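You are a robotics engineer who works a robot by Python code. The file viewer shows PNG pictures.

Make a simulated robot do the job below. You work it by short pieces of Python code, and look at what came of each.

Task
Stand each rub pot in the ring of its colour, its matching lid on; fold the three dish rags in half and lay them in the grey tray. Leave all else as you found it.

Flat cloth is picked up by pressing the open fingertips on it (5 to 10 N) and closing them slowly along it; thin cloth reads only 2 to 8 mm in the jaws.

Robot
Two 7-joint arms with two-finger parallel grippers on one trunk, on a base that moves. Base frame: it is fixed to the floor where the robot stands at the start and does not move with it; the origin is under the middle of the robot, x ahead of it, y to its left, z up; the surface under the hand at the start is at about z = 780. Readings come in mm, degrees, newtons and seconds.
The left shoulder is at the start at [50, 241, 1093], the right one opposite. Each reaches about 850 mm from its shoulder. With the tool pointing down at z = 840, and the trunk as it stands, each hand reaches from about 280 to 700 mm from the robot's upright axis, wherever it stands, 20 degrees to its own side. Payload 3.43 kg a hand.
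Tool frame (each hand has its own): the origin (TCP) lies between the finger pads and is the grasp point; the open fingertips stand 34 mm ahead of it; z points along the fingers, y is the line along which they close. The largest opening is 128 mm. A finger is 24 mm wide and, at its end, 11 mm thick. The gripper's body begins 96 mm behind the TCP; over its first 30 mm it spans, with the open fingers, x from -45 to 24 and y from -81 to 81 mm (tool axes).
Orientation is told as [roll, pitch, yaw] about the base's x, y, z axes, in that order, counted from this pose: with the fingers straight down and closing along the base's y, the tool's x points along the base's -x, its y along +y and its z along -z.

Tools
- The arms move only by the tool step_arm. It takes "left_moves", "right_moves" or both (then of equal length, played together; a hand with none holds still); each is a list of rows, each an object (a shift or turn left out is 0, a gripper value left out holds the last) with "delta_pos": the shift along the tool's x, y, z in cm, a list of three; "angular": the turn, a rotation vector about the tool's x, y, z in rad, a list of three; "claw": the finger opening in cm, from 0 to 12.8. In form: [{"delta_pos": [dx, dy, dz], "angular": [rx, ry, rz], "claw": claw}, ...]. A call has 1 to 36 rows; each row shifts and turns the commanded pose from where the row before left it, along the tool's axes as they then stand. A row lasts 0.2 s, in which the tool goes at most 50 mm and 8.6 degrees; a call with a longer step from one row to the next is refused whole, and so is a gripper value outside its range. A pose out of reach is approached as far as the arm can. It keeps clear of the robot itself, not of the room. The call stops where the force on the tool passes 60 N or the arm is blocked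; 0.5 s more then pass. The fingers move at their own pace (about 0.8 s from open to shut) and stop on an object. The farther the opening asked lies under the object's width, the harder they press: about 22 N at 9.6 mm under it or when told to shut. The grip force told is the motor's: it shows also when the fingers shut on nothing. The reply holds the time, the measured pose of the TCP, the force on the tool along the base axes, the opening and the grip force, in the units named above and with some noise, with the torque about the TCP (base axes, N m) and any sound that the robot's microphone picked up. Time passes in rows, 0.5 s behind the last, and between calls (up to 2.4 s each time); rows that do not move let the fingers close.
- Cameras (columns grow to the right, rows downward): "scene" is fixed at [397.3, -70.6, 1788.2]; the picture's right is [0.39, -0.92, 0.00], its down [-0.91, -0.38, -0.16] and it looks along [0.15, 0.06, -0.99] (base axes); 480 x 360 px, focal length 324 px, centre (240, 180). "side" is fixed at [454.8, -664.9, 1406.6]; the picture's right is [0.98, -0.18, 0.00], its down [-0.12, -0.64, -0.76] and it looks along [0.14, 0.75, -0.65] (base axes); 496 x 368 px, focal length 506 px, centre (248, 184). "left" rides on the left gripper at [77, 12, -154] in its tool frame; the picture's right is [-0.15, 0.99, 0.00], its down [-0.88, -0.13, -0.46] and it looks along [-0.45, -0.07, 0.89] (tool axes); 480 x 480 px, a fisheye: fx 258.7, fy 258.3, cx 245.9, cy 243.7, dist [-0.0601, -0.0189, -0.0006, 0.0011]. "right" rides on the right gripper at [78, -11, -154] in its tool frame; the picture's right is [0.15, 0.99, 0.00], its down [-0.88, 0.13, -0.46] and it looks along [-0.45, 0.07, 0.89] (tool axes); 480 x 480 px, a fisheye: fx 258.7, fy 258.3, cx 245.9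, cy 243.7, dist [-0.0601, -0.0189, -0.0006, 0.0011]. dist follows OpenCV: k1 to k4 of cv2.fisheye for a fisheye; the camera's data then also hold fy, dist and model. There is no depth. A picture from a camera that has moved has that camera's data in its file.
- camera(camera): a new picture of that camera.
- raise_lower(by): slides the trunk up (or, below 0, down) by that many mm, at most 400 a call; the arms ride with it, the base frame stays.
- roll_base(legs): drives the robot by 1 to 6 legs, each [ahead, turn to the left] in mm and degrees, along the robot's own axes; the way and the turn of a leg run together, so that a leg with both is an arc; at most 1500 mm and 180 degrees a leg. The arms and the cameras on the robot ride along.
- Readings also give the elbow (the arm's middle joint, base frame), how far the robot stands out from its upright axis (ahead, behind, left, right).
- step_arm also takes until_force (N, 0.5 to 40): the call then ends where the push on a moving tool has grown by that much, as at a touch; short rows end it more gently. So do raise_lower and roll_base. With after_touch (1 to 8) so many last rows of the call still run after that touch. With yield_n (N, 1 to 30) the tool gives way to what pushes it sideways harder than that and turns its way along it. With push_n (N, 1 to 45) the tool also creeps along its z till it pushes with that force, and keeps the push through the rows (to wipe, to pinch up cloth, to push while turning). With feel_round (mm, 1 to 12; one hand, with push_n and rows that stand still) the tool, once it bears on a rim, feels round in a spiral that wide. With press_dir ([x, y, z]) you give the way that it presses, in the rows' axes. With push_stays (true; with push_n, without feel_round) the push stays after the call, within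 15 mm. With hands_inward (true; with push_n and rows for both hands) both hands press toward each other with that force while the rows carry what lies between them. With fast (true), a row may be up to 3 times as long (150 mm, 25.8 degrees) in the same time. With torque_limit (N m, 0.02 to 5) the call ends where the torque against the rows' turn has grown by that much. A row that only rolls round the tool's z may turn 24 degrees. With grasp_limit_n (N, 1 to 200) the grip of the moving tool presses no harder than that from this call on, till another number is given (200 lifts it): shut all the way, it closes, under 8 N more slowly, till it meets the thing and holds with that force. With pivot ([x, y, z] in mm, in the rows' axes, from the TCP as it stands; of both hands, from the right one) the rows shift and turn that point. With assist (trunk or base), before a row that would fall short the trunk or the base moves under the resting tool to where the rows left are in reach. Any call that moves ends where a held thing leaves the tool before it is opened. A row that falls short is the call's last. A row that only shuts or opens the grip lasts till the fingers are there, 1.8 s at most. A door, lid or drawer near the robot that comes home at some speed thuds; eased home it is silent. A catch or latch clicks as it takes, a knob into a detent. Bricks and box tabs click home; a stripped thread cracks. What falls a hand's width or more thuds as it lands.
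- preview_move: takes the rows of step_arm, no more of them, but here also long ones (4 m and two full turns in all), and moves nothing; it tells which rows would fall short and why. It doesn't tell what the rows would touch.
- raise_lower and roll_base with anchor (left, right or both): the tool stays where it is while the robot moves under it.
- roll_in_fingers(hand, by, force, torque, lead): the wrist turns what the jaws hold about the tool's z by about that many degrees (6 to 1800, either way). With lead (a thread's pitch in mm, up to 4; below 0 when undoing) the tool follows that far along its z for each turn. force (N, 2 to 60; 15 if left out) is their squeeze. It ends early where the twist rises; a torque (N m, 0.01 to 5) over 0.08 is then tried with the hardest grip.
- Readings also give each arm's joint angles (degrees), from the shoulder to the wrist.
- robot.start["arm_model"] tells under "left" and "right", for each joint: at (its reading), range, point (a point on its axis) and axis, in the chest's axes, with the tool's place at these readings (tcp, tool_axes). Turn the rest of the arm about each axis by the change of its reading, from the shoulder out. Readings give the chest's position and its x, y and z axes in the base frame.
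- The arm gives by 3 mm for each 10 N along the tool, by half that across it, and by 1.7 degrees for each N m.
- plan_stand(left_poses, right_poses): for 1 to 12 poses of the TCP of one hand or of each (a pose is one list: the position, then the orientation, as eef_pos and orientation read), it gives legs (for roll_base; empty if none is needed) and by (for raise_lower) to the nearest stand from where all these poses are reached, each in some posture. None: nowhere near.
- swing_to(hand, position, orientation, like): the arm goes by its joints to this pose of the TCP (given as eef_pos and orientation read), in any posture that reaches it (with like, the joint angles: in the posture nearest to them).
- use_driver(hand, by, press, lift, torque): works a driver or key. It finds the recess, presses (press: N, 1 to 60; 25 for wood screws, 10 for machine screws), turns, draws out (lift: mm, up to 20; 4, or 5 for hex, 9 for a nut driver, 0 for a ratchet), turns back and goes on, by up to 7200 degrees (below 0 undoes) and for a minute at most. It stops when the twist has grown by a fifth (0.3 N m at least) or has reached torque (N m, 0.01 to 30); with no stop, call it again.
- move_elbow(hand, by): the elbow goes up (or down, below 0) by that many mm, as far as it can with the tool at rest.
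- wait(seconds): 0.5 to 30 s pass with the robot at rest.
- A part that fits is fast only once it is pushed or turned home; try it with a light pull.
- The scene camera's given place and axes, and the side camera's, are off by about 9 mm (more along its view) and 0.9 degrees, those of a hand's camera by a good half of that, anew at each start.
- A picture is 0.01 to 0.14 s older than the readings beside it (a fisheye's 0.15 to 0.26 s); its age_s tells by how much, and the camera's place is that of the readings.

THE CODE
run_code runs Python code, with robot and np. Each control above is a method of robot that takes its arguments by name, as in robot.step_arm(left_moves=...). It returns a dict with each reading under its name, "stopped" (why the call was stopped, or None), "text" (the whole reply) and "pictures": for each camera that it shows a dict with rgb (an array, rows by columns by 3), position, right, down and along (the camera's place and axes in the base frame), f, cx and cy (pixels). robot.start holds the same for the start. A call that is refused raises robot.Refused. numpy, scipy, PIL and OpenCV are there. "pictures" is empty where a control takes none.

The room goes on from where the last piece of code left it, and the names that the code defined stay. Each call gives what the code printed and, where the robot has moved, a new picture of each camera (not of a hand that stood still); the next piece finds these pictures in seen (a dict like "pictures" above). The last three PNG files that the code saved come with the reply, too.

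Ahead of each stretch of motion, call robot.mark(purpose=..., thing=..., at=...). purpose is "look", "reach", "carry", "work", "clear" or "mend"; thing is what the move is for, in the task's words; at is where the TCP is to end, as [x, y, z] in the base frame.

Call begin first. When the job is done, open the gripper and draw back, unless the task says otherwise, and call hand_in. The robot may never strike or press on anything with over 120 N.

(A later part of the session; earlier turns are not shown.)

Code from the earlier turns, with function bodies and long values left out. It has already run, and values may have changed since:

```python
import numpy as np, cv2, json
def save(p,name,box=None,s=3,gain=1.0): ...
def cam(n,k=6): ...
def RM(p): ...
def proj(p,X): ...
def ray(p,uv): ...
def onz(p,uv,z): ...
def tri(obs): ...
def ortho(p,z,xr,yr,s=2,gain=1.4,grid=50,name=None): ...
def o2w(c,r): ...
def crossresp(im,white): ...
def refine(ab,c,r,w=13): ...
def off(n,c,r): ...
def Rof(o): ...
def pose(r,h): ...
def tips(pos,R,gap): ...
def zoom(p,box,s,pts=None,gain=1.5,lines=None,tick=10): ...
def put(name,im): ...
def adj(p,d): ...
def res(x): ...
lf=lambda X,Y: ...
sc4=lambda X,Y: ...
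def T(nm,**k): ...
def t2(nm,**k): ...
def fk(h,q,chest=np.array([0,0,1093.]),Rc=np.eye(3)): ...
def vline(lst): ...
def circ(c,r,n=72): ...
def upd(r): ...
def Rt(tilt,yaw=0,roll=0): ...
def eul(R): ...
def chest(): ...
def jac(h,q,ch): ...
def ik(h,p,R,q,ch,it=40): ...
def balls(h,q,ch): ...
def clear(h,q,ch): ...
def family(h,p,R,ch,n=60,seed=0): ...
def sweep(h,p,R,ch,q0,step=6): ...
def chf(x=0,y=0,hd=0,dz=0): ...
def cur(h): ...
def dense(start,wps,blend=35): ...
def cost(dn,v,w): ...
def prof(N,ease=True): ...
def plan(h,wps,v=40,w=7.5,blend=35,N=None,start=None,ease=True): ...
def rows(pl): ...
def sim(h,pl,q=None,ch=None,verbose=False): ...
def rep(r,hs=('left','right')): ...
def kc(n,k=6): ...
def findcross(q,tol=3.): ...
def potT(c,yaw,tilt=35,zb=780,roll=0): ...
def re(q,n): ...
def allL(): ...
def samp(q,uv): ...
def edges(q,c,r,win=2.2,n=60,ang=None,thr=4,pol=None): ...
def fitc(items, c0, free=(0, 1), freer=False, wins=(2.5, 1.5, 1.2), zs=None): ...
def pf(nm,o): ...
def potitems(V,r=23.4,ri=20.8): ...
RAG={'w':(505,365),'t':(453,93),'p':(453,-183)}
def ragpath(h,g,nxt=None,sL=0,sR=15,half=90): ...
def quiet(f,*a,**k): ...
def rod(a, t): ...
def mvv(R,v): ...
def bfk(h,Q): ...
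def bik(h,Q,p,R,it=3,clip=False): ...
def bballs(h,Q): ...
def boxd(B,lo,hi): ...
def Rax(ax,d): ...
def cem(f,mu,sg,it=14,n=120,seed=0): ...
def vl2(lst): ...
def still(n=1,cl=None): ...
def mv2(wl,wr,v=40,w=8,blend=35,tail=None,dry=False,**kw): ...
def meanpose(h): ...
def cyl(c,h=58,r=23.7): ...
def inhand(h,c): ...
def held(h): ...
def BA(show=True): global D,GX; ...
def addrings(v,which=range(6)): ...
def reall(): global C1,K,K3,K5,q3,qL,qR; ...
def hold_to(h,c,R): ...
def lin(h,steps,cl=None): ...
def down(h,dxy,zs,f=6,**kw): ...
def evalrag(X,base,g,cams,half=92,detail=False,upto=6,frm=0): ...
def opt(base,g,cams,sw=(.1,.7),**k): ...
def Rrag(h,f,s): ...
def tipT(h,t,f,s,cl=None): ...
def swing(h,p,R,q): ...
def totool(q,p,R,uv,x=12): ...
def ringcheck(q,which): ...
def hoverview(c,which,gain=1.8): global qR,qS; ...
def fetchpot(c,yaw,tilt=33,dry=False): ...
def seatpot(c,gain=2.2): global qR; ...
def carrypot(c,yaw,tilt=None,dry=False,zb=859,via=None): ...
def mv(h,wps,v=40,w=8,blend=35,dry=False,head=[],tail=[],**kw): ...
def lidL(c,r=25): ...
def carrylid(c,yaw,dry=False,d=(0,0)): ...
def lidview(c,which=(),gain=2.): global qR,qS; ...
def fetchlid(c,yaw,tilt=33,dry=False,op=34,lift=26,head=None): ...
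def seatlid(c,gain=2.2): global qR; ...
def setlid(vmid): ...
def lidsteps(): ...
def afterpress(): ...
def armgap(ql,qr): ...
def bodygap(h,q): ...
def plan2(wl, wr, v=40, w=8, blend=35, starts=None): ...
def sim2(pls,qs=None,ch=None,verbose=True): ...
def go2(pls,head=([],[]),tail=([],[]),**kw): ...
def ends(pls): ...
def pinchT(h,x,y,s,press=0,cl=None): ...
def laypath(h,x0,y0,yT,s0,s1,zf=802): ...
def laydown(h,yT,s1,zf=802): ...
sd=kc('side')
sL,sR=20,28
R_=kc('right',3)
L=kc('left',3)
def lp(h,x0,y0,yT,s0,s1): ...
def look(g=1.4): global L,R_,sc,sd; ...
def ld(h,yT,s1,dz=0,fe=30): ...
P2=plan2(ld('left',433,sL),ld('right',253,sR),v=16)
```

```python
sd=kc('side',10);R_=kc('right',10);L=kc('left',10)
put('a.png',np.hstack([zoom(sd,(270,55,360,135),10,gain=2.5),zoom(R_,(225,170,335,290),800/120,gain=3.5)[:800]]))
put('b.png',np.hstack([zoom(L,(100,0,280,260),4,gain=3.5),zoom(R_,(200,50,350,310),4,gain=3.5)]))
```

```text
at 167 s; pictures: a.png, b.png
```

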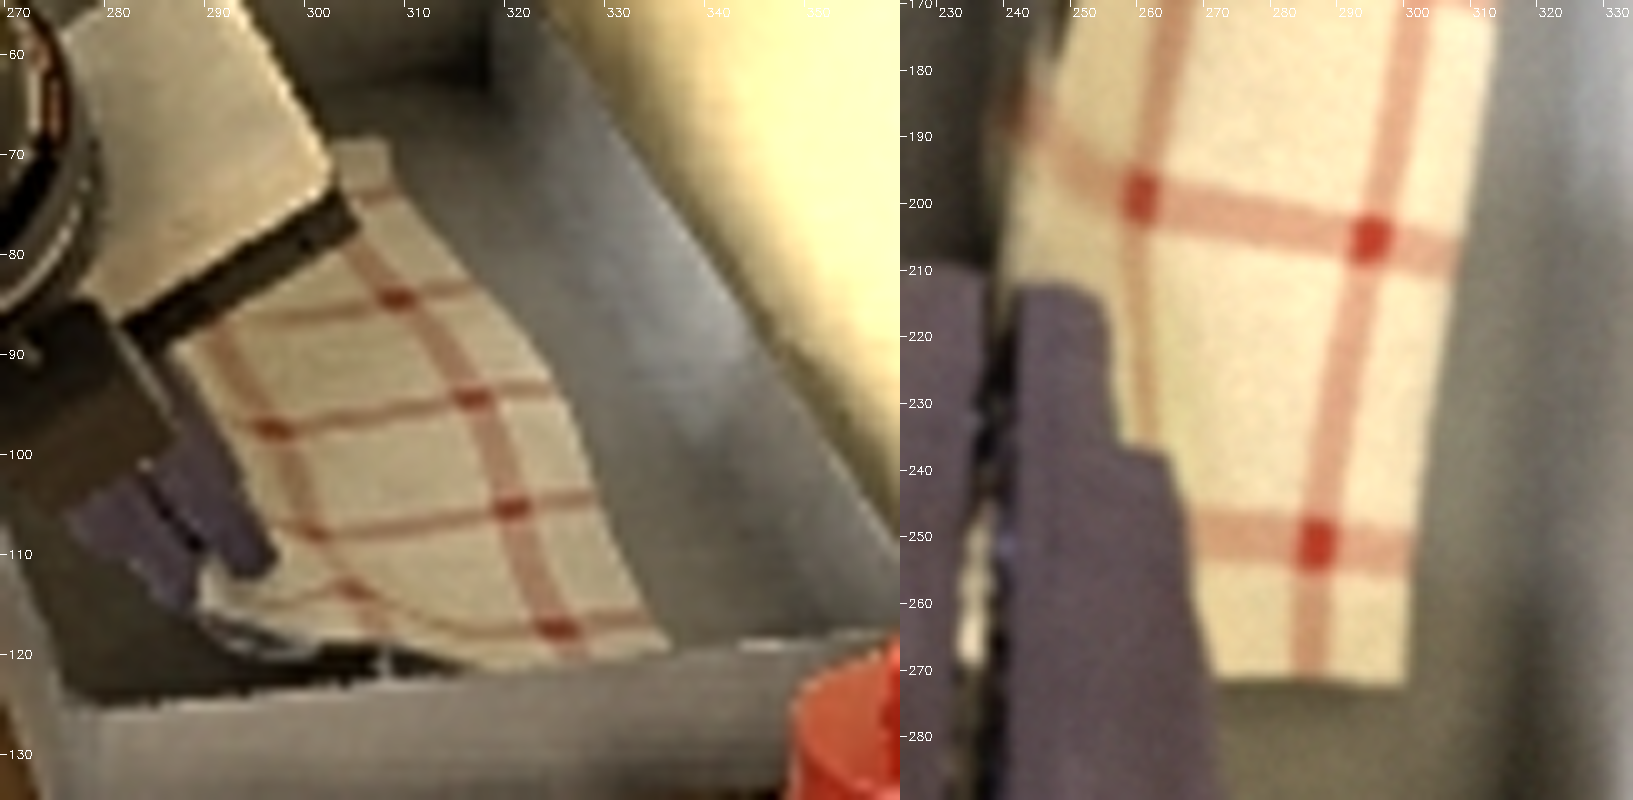

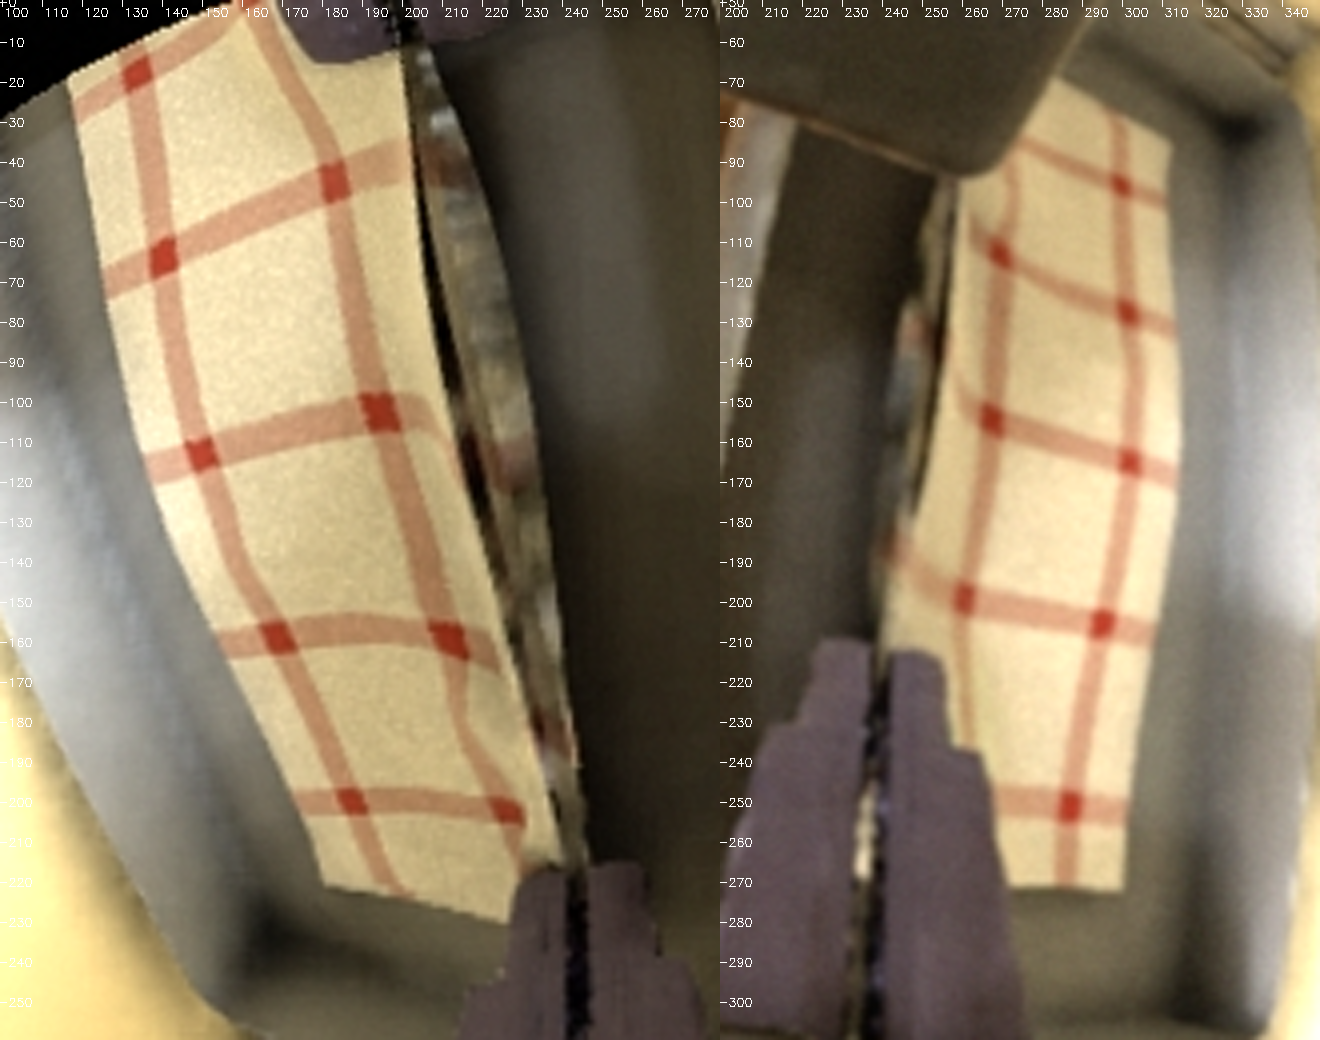

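```python
A_=[[(L,(187,200)),(R_,(300,96))],[(L,(168,159)),(R_,(301.5,128)),(sd,(309,84.5))],[(L,(149.5,113)),(R_,(302,165)),(sd,(317,94.5))],[(L,(140,64)),(R_,(295,205.5)),(sd,(320.5,105.5))],[(L,(133.5,18)),(R_,(287,251)),(sd,(325.5,117.3))],
[(L,(211.5,159.5)),(R_,(269.5,113))],[(L,(194,102.5)),(R_,(267.5,154.5)),(sd,(296.8,97.6))],[(L,(183,44.5)),(R_,(260.5,199.5)),(sd,(301,108))],
[(L,(180.5,220.5)),(R_,(312,86)),(sd,(308,68.7))],[(R_,(300.3,272.3)),(sd,(336.5,119.8))]]
for o in A_:
    X,e=tri(o);print(X.round(1),e)
sc=kc('scene',10)
put('a.png',ortho(sc,788,(650,880),(150,520),3,2.2,50))
# near rim of tray
for z in (818,822):print(onz(L,[(316,200),(317,130),(306,10)],z).round(),onz(R_,[(165,300),(175,200),(200,90)],z).round())
```

```text
[796.3 432.2 786.4] [array([ 0. , -0.4]), array([ 0.1, -0.2])]
[798.9 382.2 788.7] [array([ 0.5, -0.9]), array([-0. , -0.3]), array([ 0.2, -0.3])]
[805.5 335.6 786.9] [array([ 0.5, -0.4]), array([ 0.1, -0. ]), array([ 0.1, -0.2])]
[799.7 286.7 787.1] [array([ 0.5, -0.7]), array([-0. , -0.3]), array([ 0.2, -0.2])]
[795.9 236.6 787. ] [array([ 0.2, -0.2]), array([ 0.2, -0.1]), array([0., 0.])]
[750.9 380.2 788.5] [array([ 0.3, -0.4]), array([ 0.3, -0.2])]
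[755.4 331.1 786.5] [array([ 0.6, -0.6]), array([-0.1, -0.3]), array([ 0.2, -0.2])]
[752.3 282.3 788. ] [array([ 0.1, -0.4]), array([-0.1, -0.3]), array([ 0.1, -0. ])]
[819.9 467.  785.1] [array([ 0.2, -0.9]), array([ 0.1, -0.4]), array([ 0.1, -0.2])]
[814.  215.3 792.5] [array([-0.4,  0. ]), array([ 0.1, -0.2])]
[[662. 378. 818.]
 [662. 336. 818.]
 [662. 273. 818.]] [[661. 191. 818.]
 [660. 260. 818.]
 [660. 352. 818.]]
[[661. 375. 822.]
 [661. 334. 822.]
 [661. 273. 822.]] [[660. 192. 822.]
 [659. 259. 822.]
 [659. 349. 822.]]
at 167 s; pictures: a.png
```

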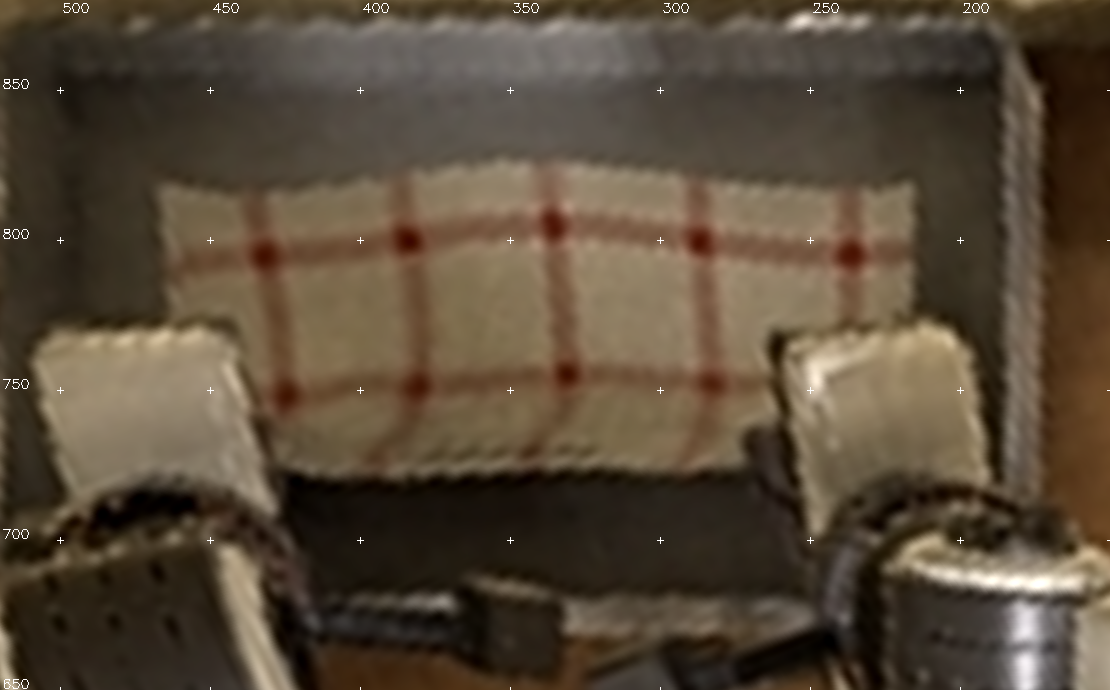

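```python
P3=plan2([tipT('left',(706,433,803),24,sL)],[tipT('right',(706,252,803),24,sR)],v=8,w=3)
robot.mark(purpose='work',thing='white dish rag',at=[float(v) for v in P3[0][1][-1][0]])
r=go2(P3,tail=(still(2),still(2)))
def close(g=1):
    global sc,sd,L,R_
    sd=kc('side',10);R_=kc('right',8);L=kc('left',8);sc=kc('scene',10)
    put('a.png',np.hstack([zoom(sd,(260,55,360,135),9,gain=2.3*g)[:690],ortho(sc,788,(650,880),(150,520),3,2.2*g,50)]))
    put('b.png',np.hstack([zoom(L,(100,0,300,280),3.5,gain=3.2*g),zoom(R_,(180,40,360,320),3.5,gain=3.2*g)]))
close()
```

```text
t 169.1 stopped None chest [134.0, 11.5, 1225.2]
  left [692.8, 420.8, 832.4] [-25.2, -18.1, 98.3] F [-1.9, 0.1, -1.1] gap 2.4 6.9 q [30.8, -2.5, 3.7, 75.8, -18.6, -79.3, 80.4] el [317.0, 276.0, 969.0] (93, 'elbow-frame')
  right [694.4, 236.6, 831.0] [26.7, 25.4, -77.8] F [-1.2, -1.3, 0.6] gap 2.7 22.3 q [68.2, -1.3, -95.7, 57.3, -123.4, 40.9, -14.5] el [503.0, -141.0, 1108.0] (90, 'body-table')
  NOTE ["left joints allow a turn about the tool's z of: [310.0, -90.0]", "right joints allow a turn about the tool's z of: [220.0, -170.0]"]
   left tip [705.7 432.3 803.2] err [-0.2 -0.6  0.2]
   right tip [706.6 252.6 803.6] err [0.6 0.6 0.6]
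at 169 s; pictures: scene, right, left, side, b.png
```

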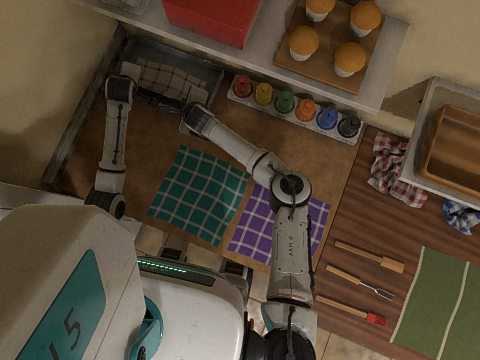

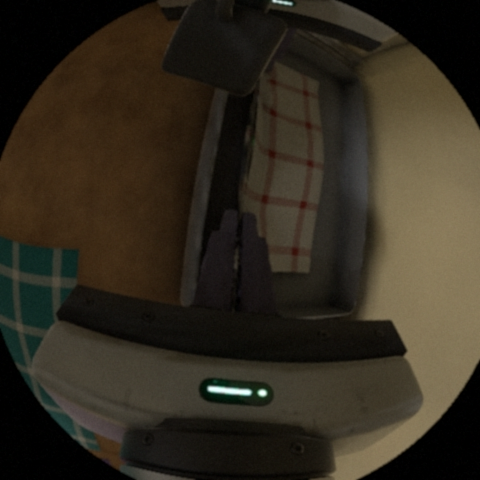

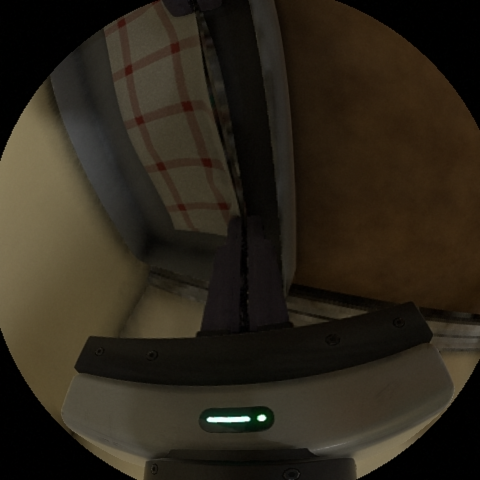

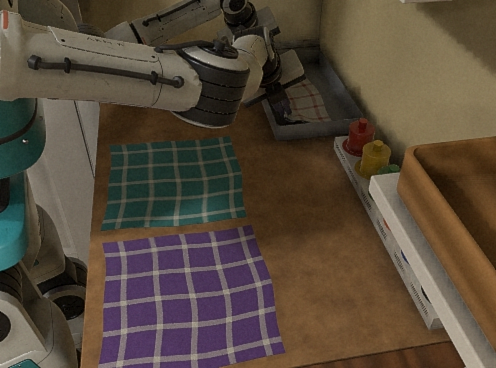

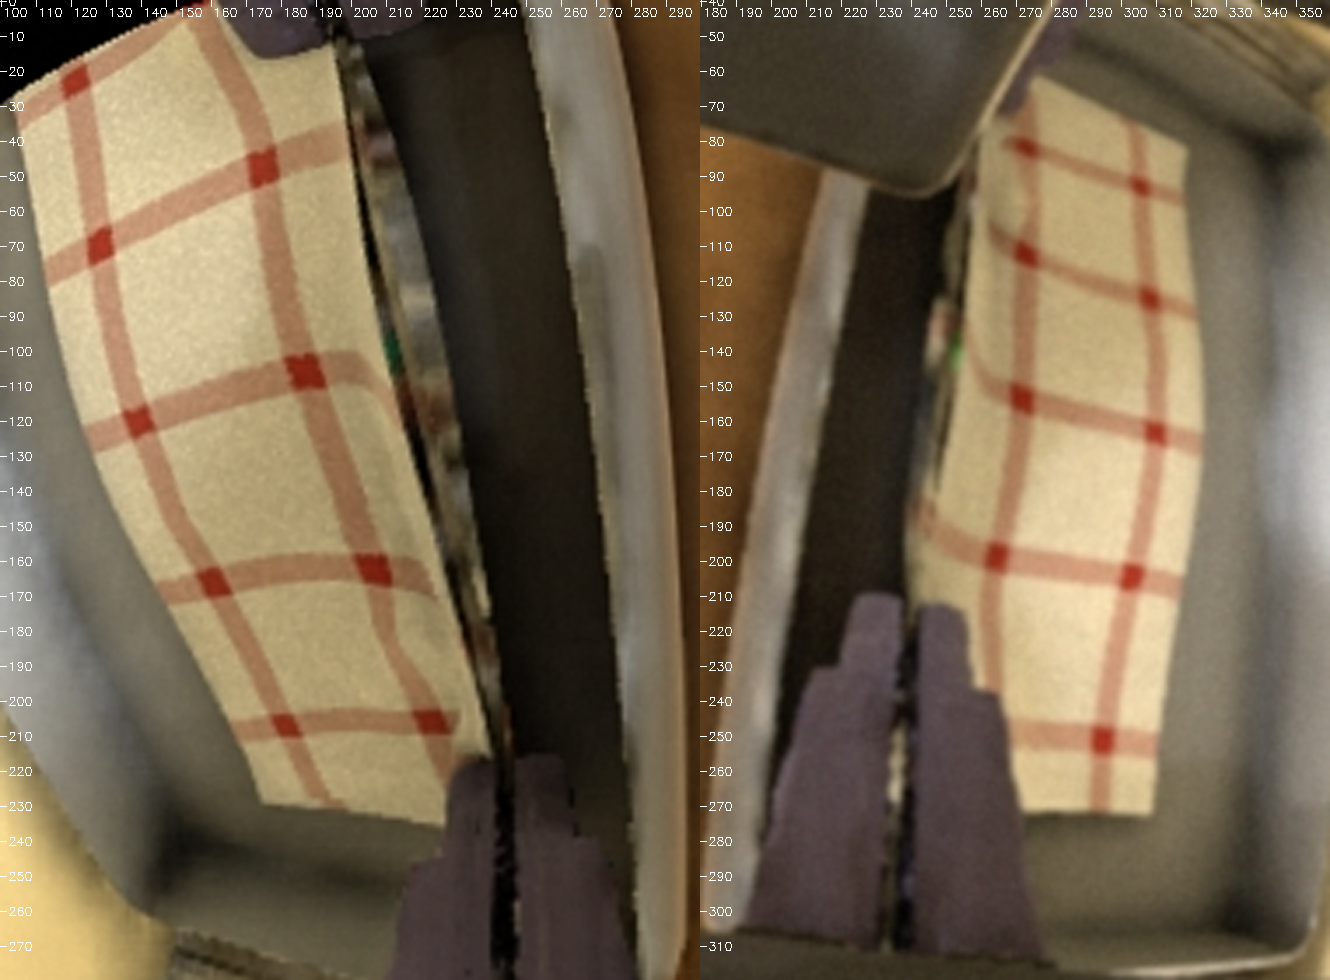

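```python
put('a.png',zoom(sd,(265,70,345,130),16,gain=2.6))
put('c.png',ortho(sc,788,(650,880),(150,520),3,2.2,50))
```

```text
at 169 s; pictures: a.png, c.png
```

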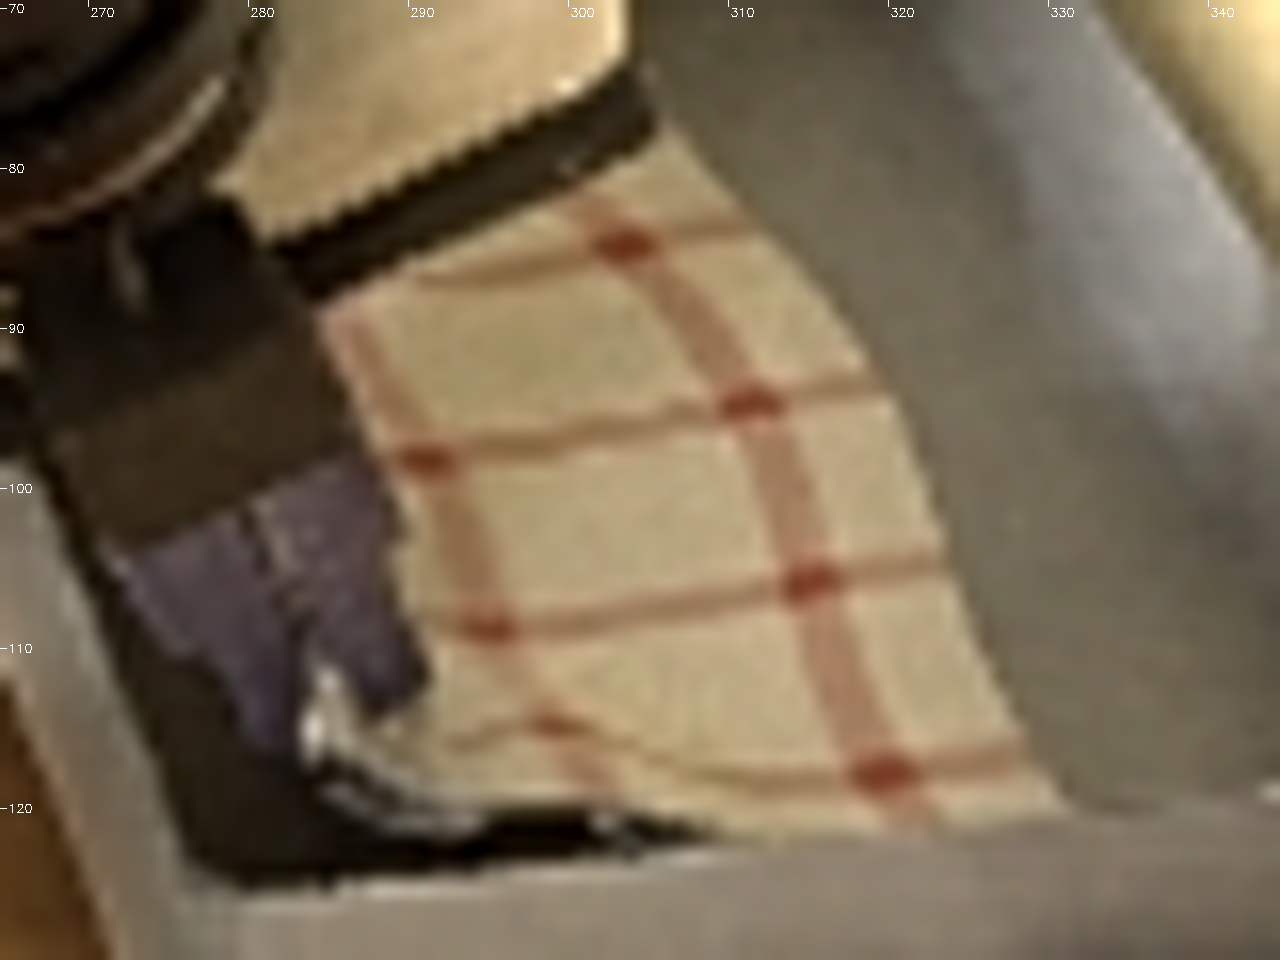

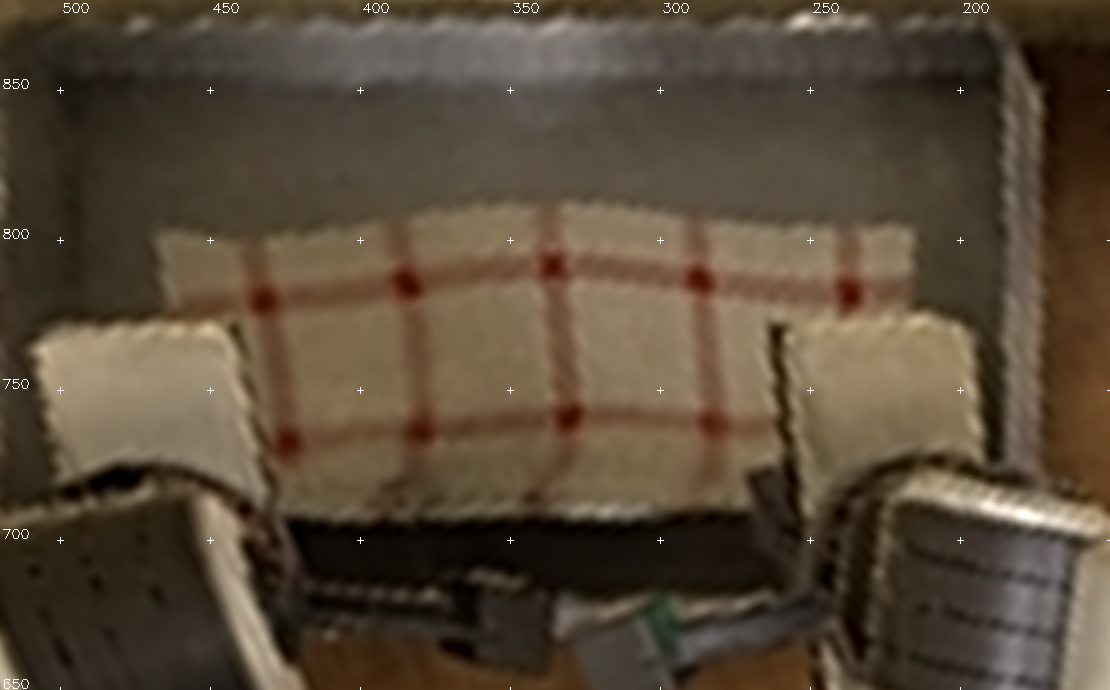

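```python
P4=plan2([tipT('left',(694,430,830),24,sL)+(15,),tipT('left',(672,420,875),22,sL)],[tipT('right',(694,249,830),24,sR)+(15,),tipT('right',(672,236,875),22,sR)],v=22,w=4)
robot.mark(purpose='clear',thing='white dish rag',at=[float(v) for v in P4[0][1][-1][0]])
r=go2(P4,head=(still(1,22)+still(1),still(1,22)+still(1)),tail=(still(2),still(2)),grasp_limit_n=200)
def close(g=1):
    global sc,sd,L,R_
    sd=kc('side',10);R_=kc('right',8);L=kc('left',8);sc=kc('scene',10)
    put('a.png',np.hstack([zoom(sd,(255,55,350,135),8.7,gain=2.3*g)[:690],ortho(sc,788,(650,880),(150,520),3,2.2*g,50)]))
    put('b.png',np.hstack([zoom(L,(60,40,330,320),3.5,gain=3.0*g),zoom(R_,(150,40,400,320),3.5,gain=3.0*g)]))
close()
```

```text
t 171.9 stopped None chest [133.9, 11.4, 1224.5]
  left [659.4, 409.3, 904.0] [-23.4, -18.5, 97.8] F [-0.4, 0.5, -1.2] gap 21.4 0.1 q [30.6, -3.0, 2.1, 91.4, -19.3, -95.8, 76.4] el [316.0, 272.0, 968.0] (86, 'wrist-shelf')
  right [660.6, 219.6, 902.9] [24.9, 25.6, -78.7] F [-1.2, -2.2, 0.4] gap 21.8 0.0 q [74.7, 6.7, -93.1, 77.6, -123.9, 52.1, -5.2] el [522.1, -182.0, 1142.0] (92, 'wrist-shelf')
  NOTE ["left joints allow a turn about the tool's z of: [310.0, -70.0]", "right joints allow a turn about the tool's z of: [210.0, -190.0]"]
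   left tip [671.4 420.9 874.4] err [-0.6  0.9 -0.6]
   right tip [672.  235.5 875.1] err [-0.2 -0.4  0.1]
at 172 s; pictures: scene, right, left, side, a.png, b.png
```

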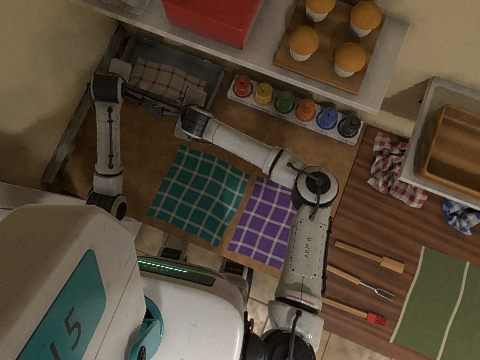

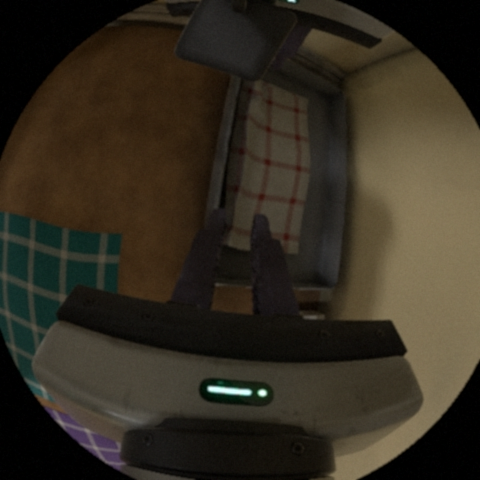

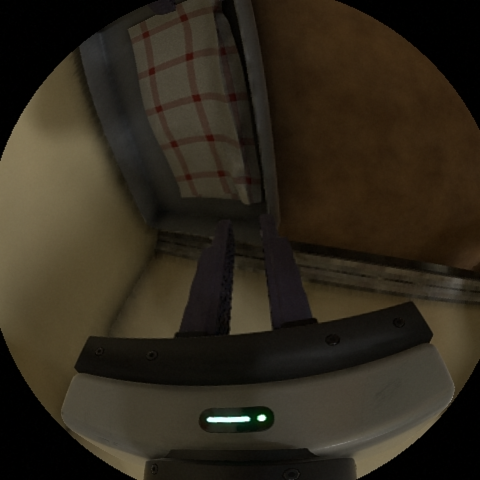

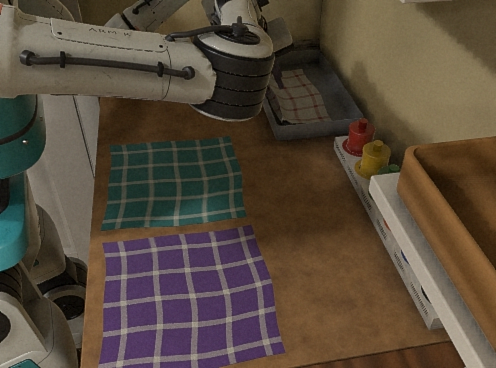

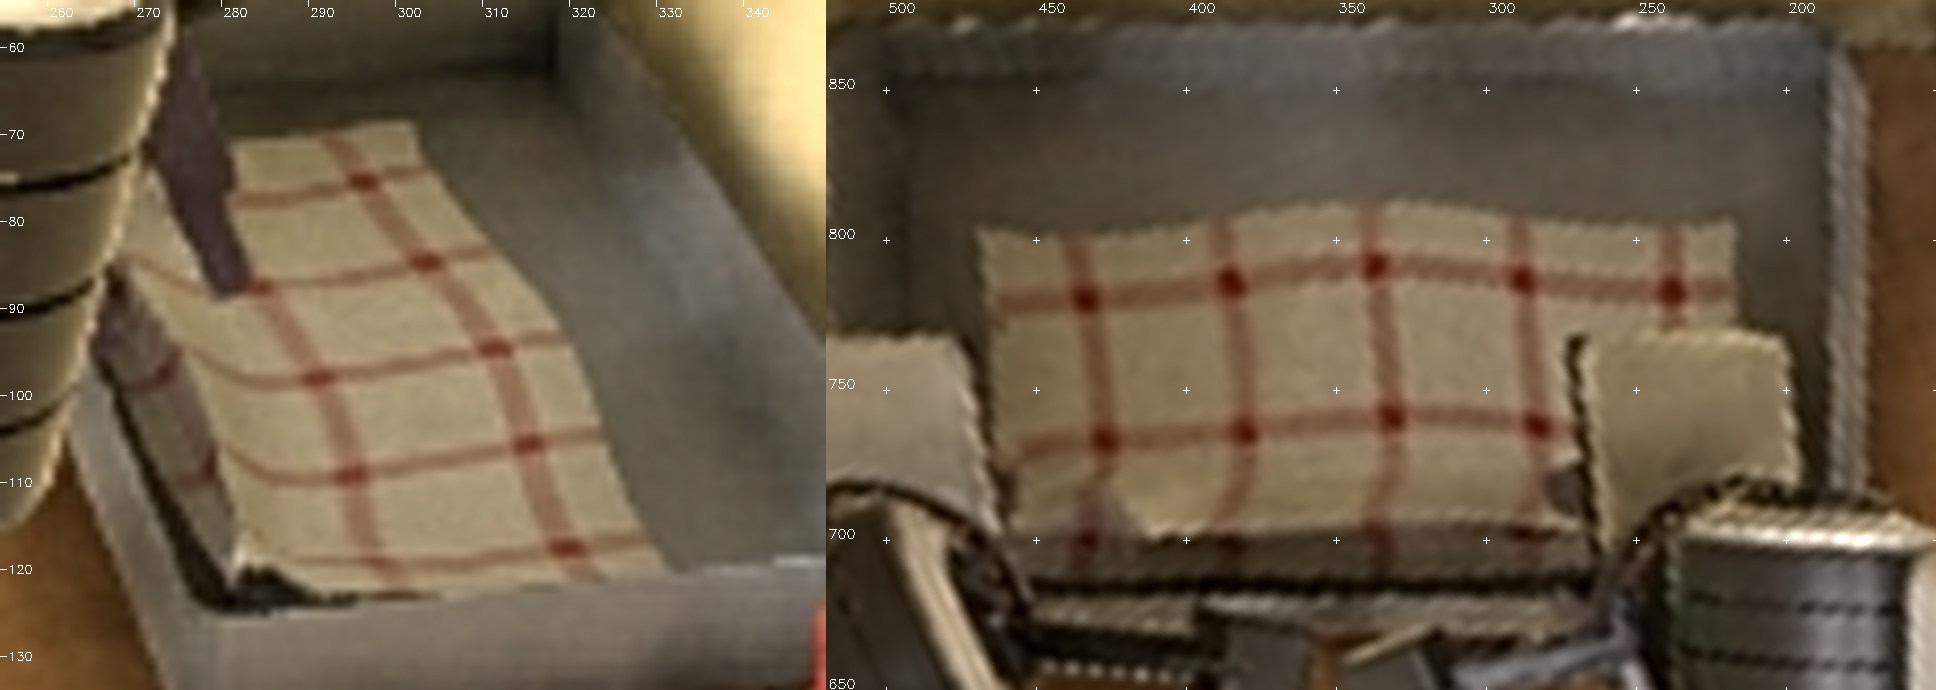

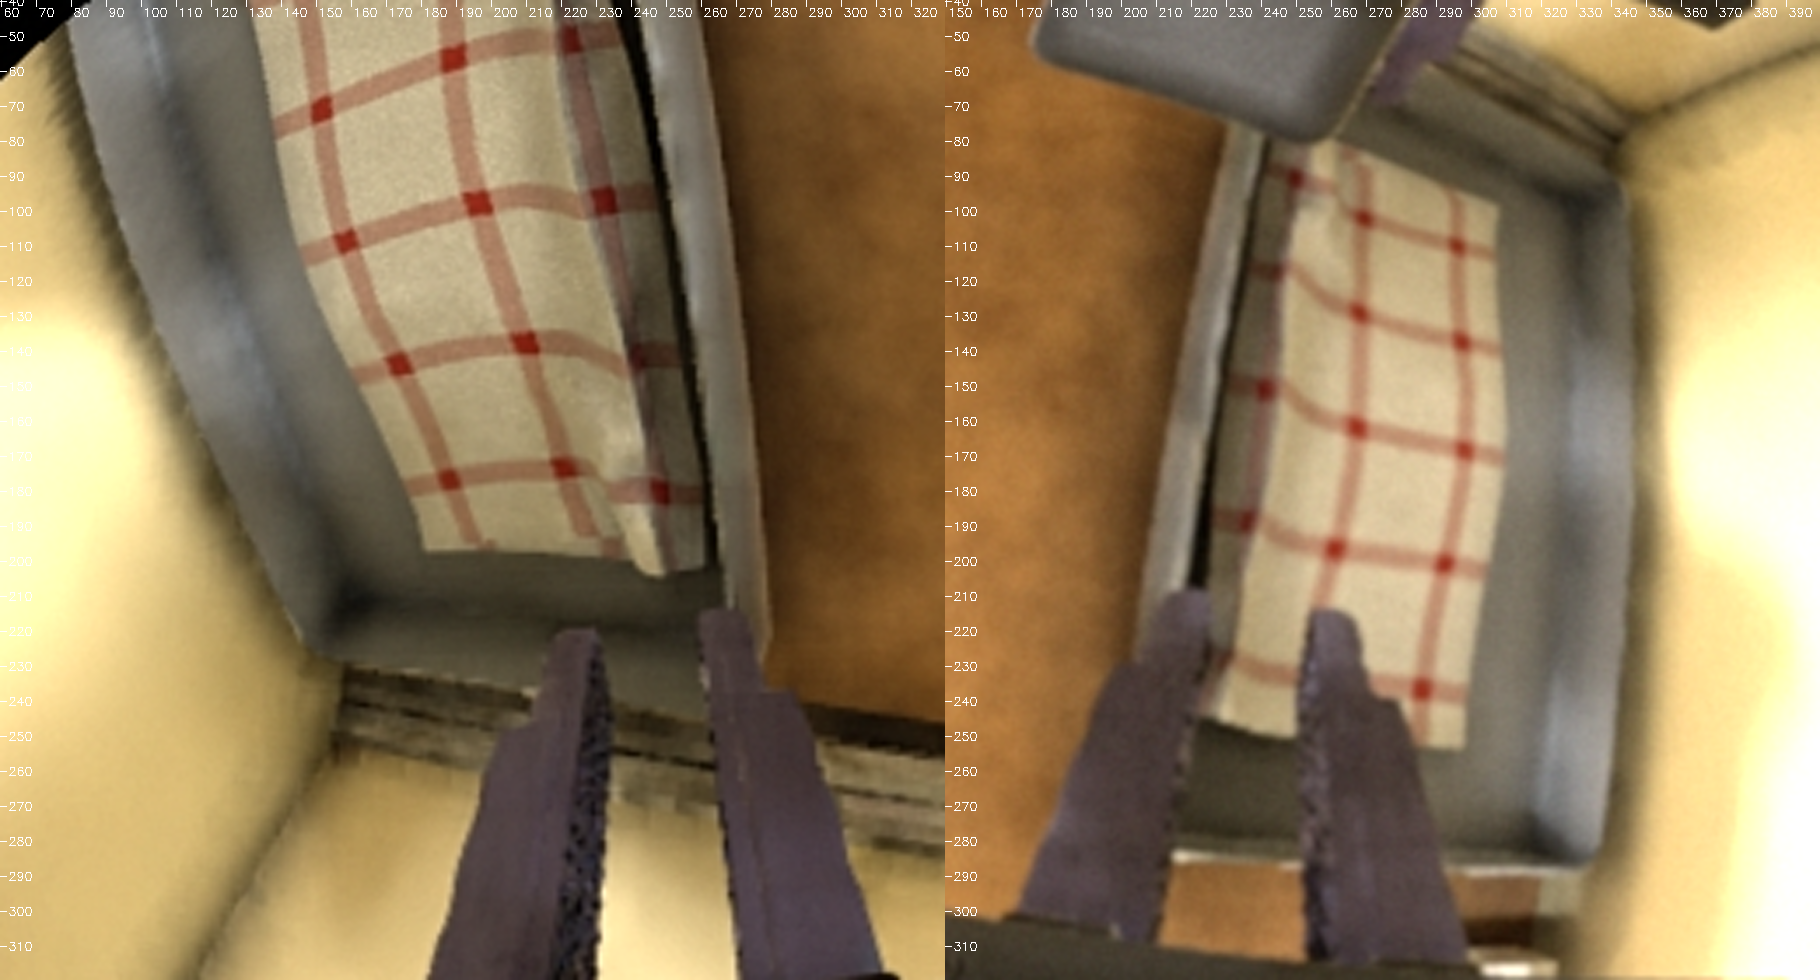

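```python
ch=chest();print(RAG)
for s in(-30,-22,-14,-6):
    t=pinchT('left',456,187,s)
    sw_=sweep('left',t[0],t[1],ch,[3,1,-5,113,26,-110,97],4)
    print('teal left s',s)
    for o in sw_[:40:3]:
        print('   ',o[0],o[1].round(),o[2],bodygap('left',o[1]),o[3])
```

```text
{'w': (505, 365), 't': (453, 93), 'p': (453, -183)}
teal left s -30
    [176. 288. 917.] [   4.    5.   -2.  111.   38. -114.   97.] (61, 'upper-handle') (54, 'elbow') 1
    [172. 320. 922.] [   4.   11.   -6.  111.   44. -110.  102.] (36, 'upper-handle') (85, 'elbow') 5
    [171. 352. 930.] [   5.   17.  -11.  111.   50. -105.  107.] (10, 'upper-handle') (111, 'up3') 10
    [172. 383. 942.] [  7.  23. -16. 111.  55. -99. 111.] (-17, 'upper-handle') (136, 'up3') 16
    [176. 412. 957.] [  9.  30. -22. 111.  60. -94. 115.] (-40, 'upper-handle') (149, 'body+') 21
    [183. 439. 975.] [ 12.  35. -28. 111.  64. -88. 118.] (-58, 'elbow-door') (149, 'body+') 27
    [191. 461. 995.] [ 16.  40. -35. 111.  68. -82. 120.] (-65, 'elbow-door') (148, 'body+') 33
    [ 200.  480. 1016.] [ 21.  45. -43. 111.  72. -77. 122.] (-65, 'elbow-door') (149, 'body+') 33
    [ 210.  495. 1036.] [ 27.  48. -51. 111.  75. -72. 124.] (-65, 'elbow-door') (149, 'body+') 33
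    [ 221.  506. 1055.] [ 33.  51. -59. 111.  78. -67. 125.] (-65, 'elbow-door') (149, 'body+') 33
    [ 231.  514. 1074.] [ 39.  53. -67. 111.  80. -62. 126.] (-65, 'elbow-door') (149, 'body+') 33
    [ 241.  520. 1092.] [ 46.  54. -76. 111.  83. -58. 127.] (-65, 'elbow-frame') (149, 'body+') 33
    [ 252.  524. 1109.] [ 53.  55. -84. 111.  85. -54. 127.] (-65, 'elbow-frame') (149, 'body+') 33
    [ 262.  526. 1126.] [ 60.  55. -93. 111.  88. -50. 128.] (-65, 'elbow-frame') (149, 'body+') 33
teal left s -22
    [179. 295. 918.] [   4.    6.   -9.  113.   32. -114.  102.] (56, 'upper-handle') (59, 'elbow') 1
    [179. 327. 924.] [   6.   12.  -13.  113.   38. -110.  108.] (30, 'upper-handle') (89, 'f1') 5
    [182. 358. 933.] [   8.   18.  -18.  113.   44. -106.  113.] (4, 'upper-handle') (112, 'f1') 9
    [187. 388. 946.] [  10.   24.  -24.  113.   49. -101.  118.] (-21, 'upper-handle') (129, 'f2') 14
    [194. 416. 963.] [ 13.  30. -30. 113.  54. -96. 122.] (-43, 'upper-handle') (141, 'body+') 19
    [203. 441. 981.] [ 17.  35. -36. 113.  58. -91. 126.] (-60, 'elbow-door') (141, 'body+') 24
    [ 213.  462. 1001.] [ 22.  40. -43. 113.  62. -85. 129.] (-65, 'elbow-door') (141, 'body+') 30
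    [ 224.  478. 1022.] [ 27.  44. -50. 114.  65. -80. 132.] (-65, 'elbow-door') (141, 'body+') 31
    [ 235.  492. 1043.] [ 33.  47. -58. 114.  68. -75. 134.] (-65, 'elbow-frame') (141, 'body+') 31
    [ 246.  501. 1063.] [ 40.  49. -66. 114.  70. -71. 136.] (-65, 'elbow-frame') (141, 'body+') 31
    [ 257.  509. 1082.] [ 46.  51. -75. 114.  73. -66. 137.] (-65, 'elbow-frame') (141, 'body+') 31
    [ 268.  513. 1102.] [ 53.  51. -83. 114.  75. -62. 139.] (-65, 'elbow-frame') (141, 'body+') 31
    [ 279.  516. 1121.] [ 60.  52. -92. 114.  77. -58. 140.] (-65, 'elbow-frame') (141, 'body+') 31
    [ 291.  517. 1140.] [  67.   51. -100.  114.   79.  -53.  141.] (-65, 'elbow-frame') (141, 'body+') 31
teal left s -14
    [188. 310. 922.] [   7.    9.  -18.  115.   27. -114.  110.] (44, 'upper-handle') (67, 'f1') 1
    [193. 340. 929.] [   9.   15.  -23.  115.   33. -111.  116.] (19, 'upper-handle') (91, 'f1') 4
    [200. 370. 941.] [  12.   21.  -28.  115.   39. -107.  121.] (-6, 'upper-handle') (109, 'f2') 8
    [209. 398. 955.] [  15.   26.  -33.  115.   44. -103.  126.] (-25, 'upper-handle') (123, 'f2') 12
    [219. 422. 973.] [ 19.  31. -40. 115.  49. -98. 130.] (-51, 'elbow-frame') (134, 'body+') 17
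    [230. 444. 992.] [ 24.  35. -46. 115.  53. -93. 134.] (-65, 'elbow-frame') (135, 'body+') 22
    [ 242.  461. 1013.] [ 30.  39. -53. 115.  57. -88. 138.] (-65, 'elbow-frame') (135, 'body+') 27
    [ 255.  475. 1034.] [ 36.  42. -61. 115.  60. -84. 141.] (-65, 'elbow-frame') (135, 'body+') 29
    [ 267.  486. 1055.] [ 42.  44. -69. 115.  63. -79. 143.] (-65, 'elbow-frame') (135, 'body+') 29
    [ 279.  493. 1076.] [ 49.  46. -77. 115.  65. -74. 146.] (-65, 'elbow-frame') (135, 'body+') 26
    [ 291.  498. 1098.] [ 56.  46. -85. 115.  68. -70. 148.] (-65, 'elbow-frame') (135, 'body+') 24
    [ 303.  501. 1119.] [ 63.  47. -93. 115.  70. -65. 150.] (-62, 'elbow-frame') (135, 'body+') 22
    [ 315.  501. 1140.] [  70.   46. -101.  115.   72.  -61.  151.] (-50, 'upper-frame') (135, 'body+') 21
    [ 328.  498. 1162.] [  76.   45. -109.  115.   74.  -56.  153.] (-50, 'upper-frame') (135, 'body+') 19
teal left s -6
    [208. 336. 931.] [  12.   14.  -30.  115.   26. -114.  120.] (23, 'upper-handle') (80, 'f1') 1
    [218. 363. 942.] [  15.   19.  -35.  115.   32. -111.  126.] (3, 'upper-handle') (97, 'f2') 4
    [229. 389. 957.] [  19.   24.  -40.  115.   38. -108.  131.] (-21, 'elbow-frame') (111, 'f2') 8
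    [242. 412. 974.] [  24.   28.  -46.  115.   43. -104.  136.] (-44, 'elbow-frame') (124, 'f2') 12
    [255. 431. 993.] [ 29.  32. -53. 115.  47. -99. 140.] (-63, 'elbow-frame') (130, 'body+') 16
    [ 268.  447. 1014.] [ 35.  35. -60. 115.  51. -95. 144.] (-65, 'elbow-frame') (130, 'body+') 20
    [ 282.  460. 1036.] [ 41.  38. -68. 115.  55. -90. 148.] (-65, 'elbow-frame') (131, 'body+') 24
    [ 296.  470. 1058.] [ 47.  39. -75. 115.  58. -86. 151.] (-65, 'elbow-frame') (130, 'body+') 21
    [ 309.  476. 1080.] [ 54.  40. -83. 115.  61. -81. 154.] (-56, 'elbow-frame') (130, 'body+') 18
    [ 322.  479. 1103.] [ 61.  41. -91. 115.  64. -76. 156.] (-50, 'upper-frame') (130, 'body+') 16
    [ 335.  480. 1127.] [ 68.  40. -99. 115.  66. -71. 158.] (-50, 'upper-frame') (130, 'body+') 14
    [ 348.  477. 1151.] [  74.   39. -107.  115.   69.  -66.  161.] (-43, 'upper-frame') (130, 'body+') 11
    [ 361.  472. 1175.] [  81.   37. -114.  115.   71.  -61.  163.] (-33, 'upper-frame') (130, 'body+') 9
    [ 374.  463. 1200.] [  87.   34. -122.  115.   74.  -55.  165.] (-21, 'upper-frame') (130, 'body+') 7
at 172 s; pictures: none, as the robot has not moved
```

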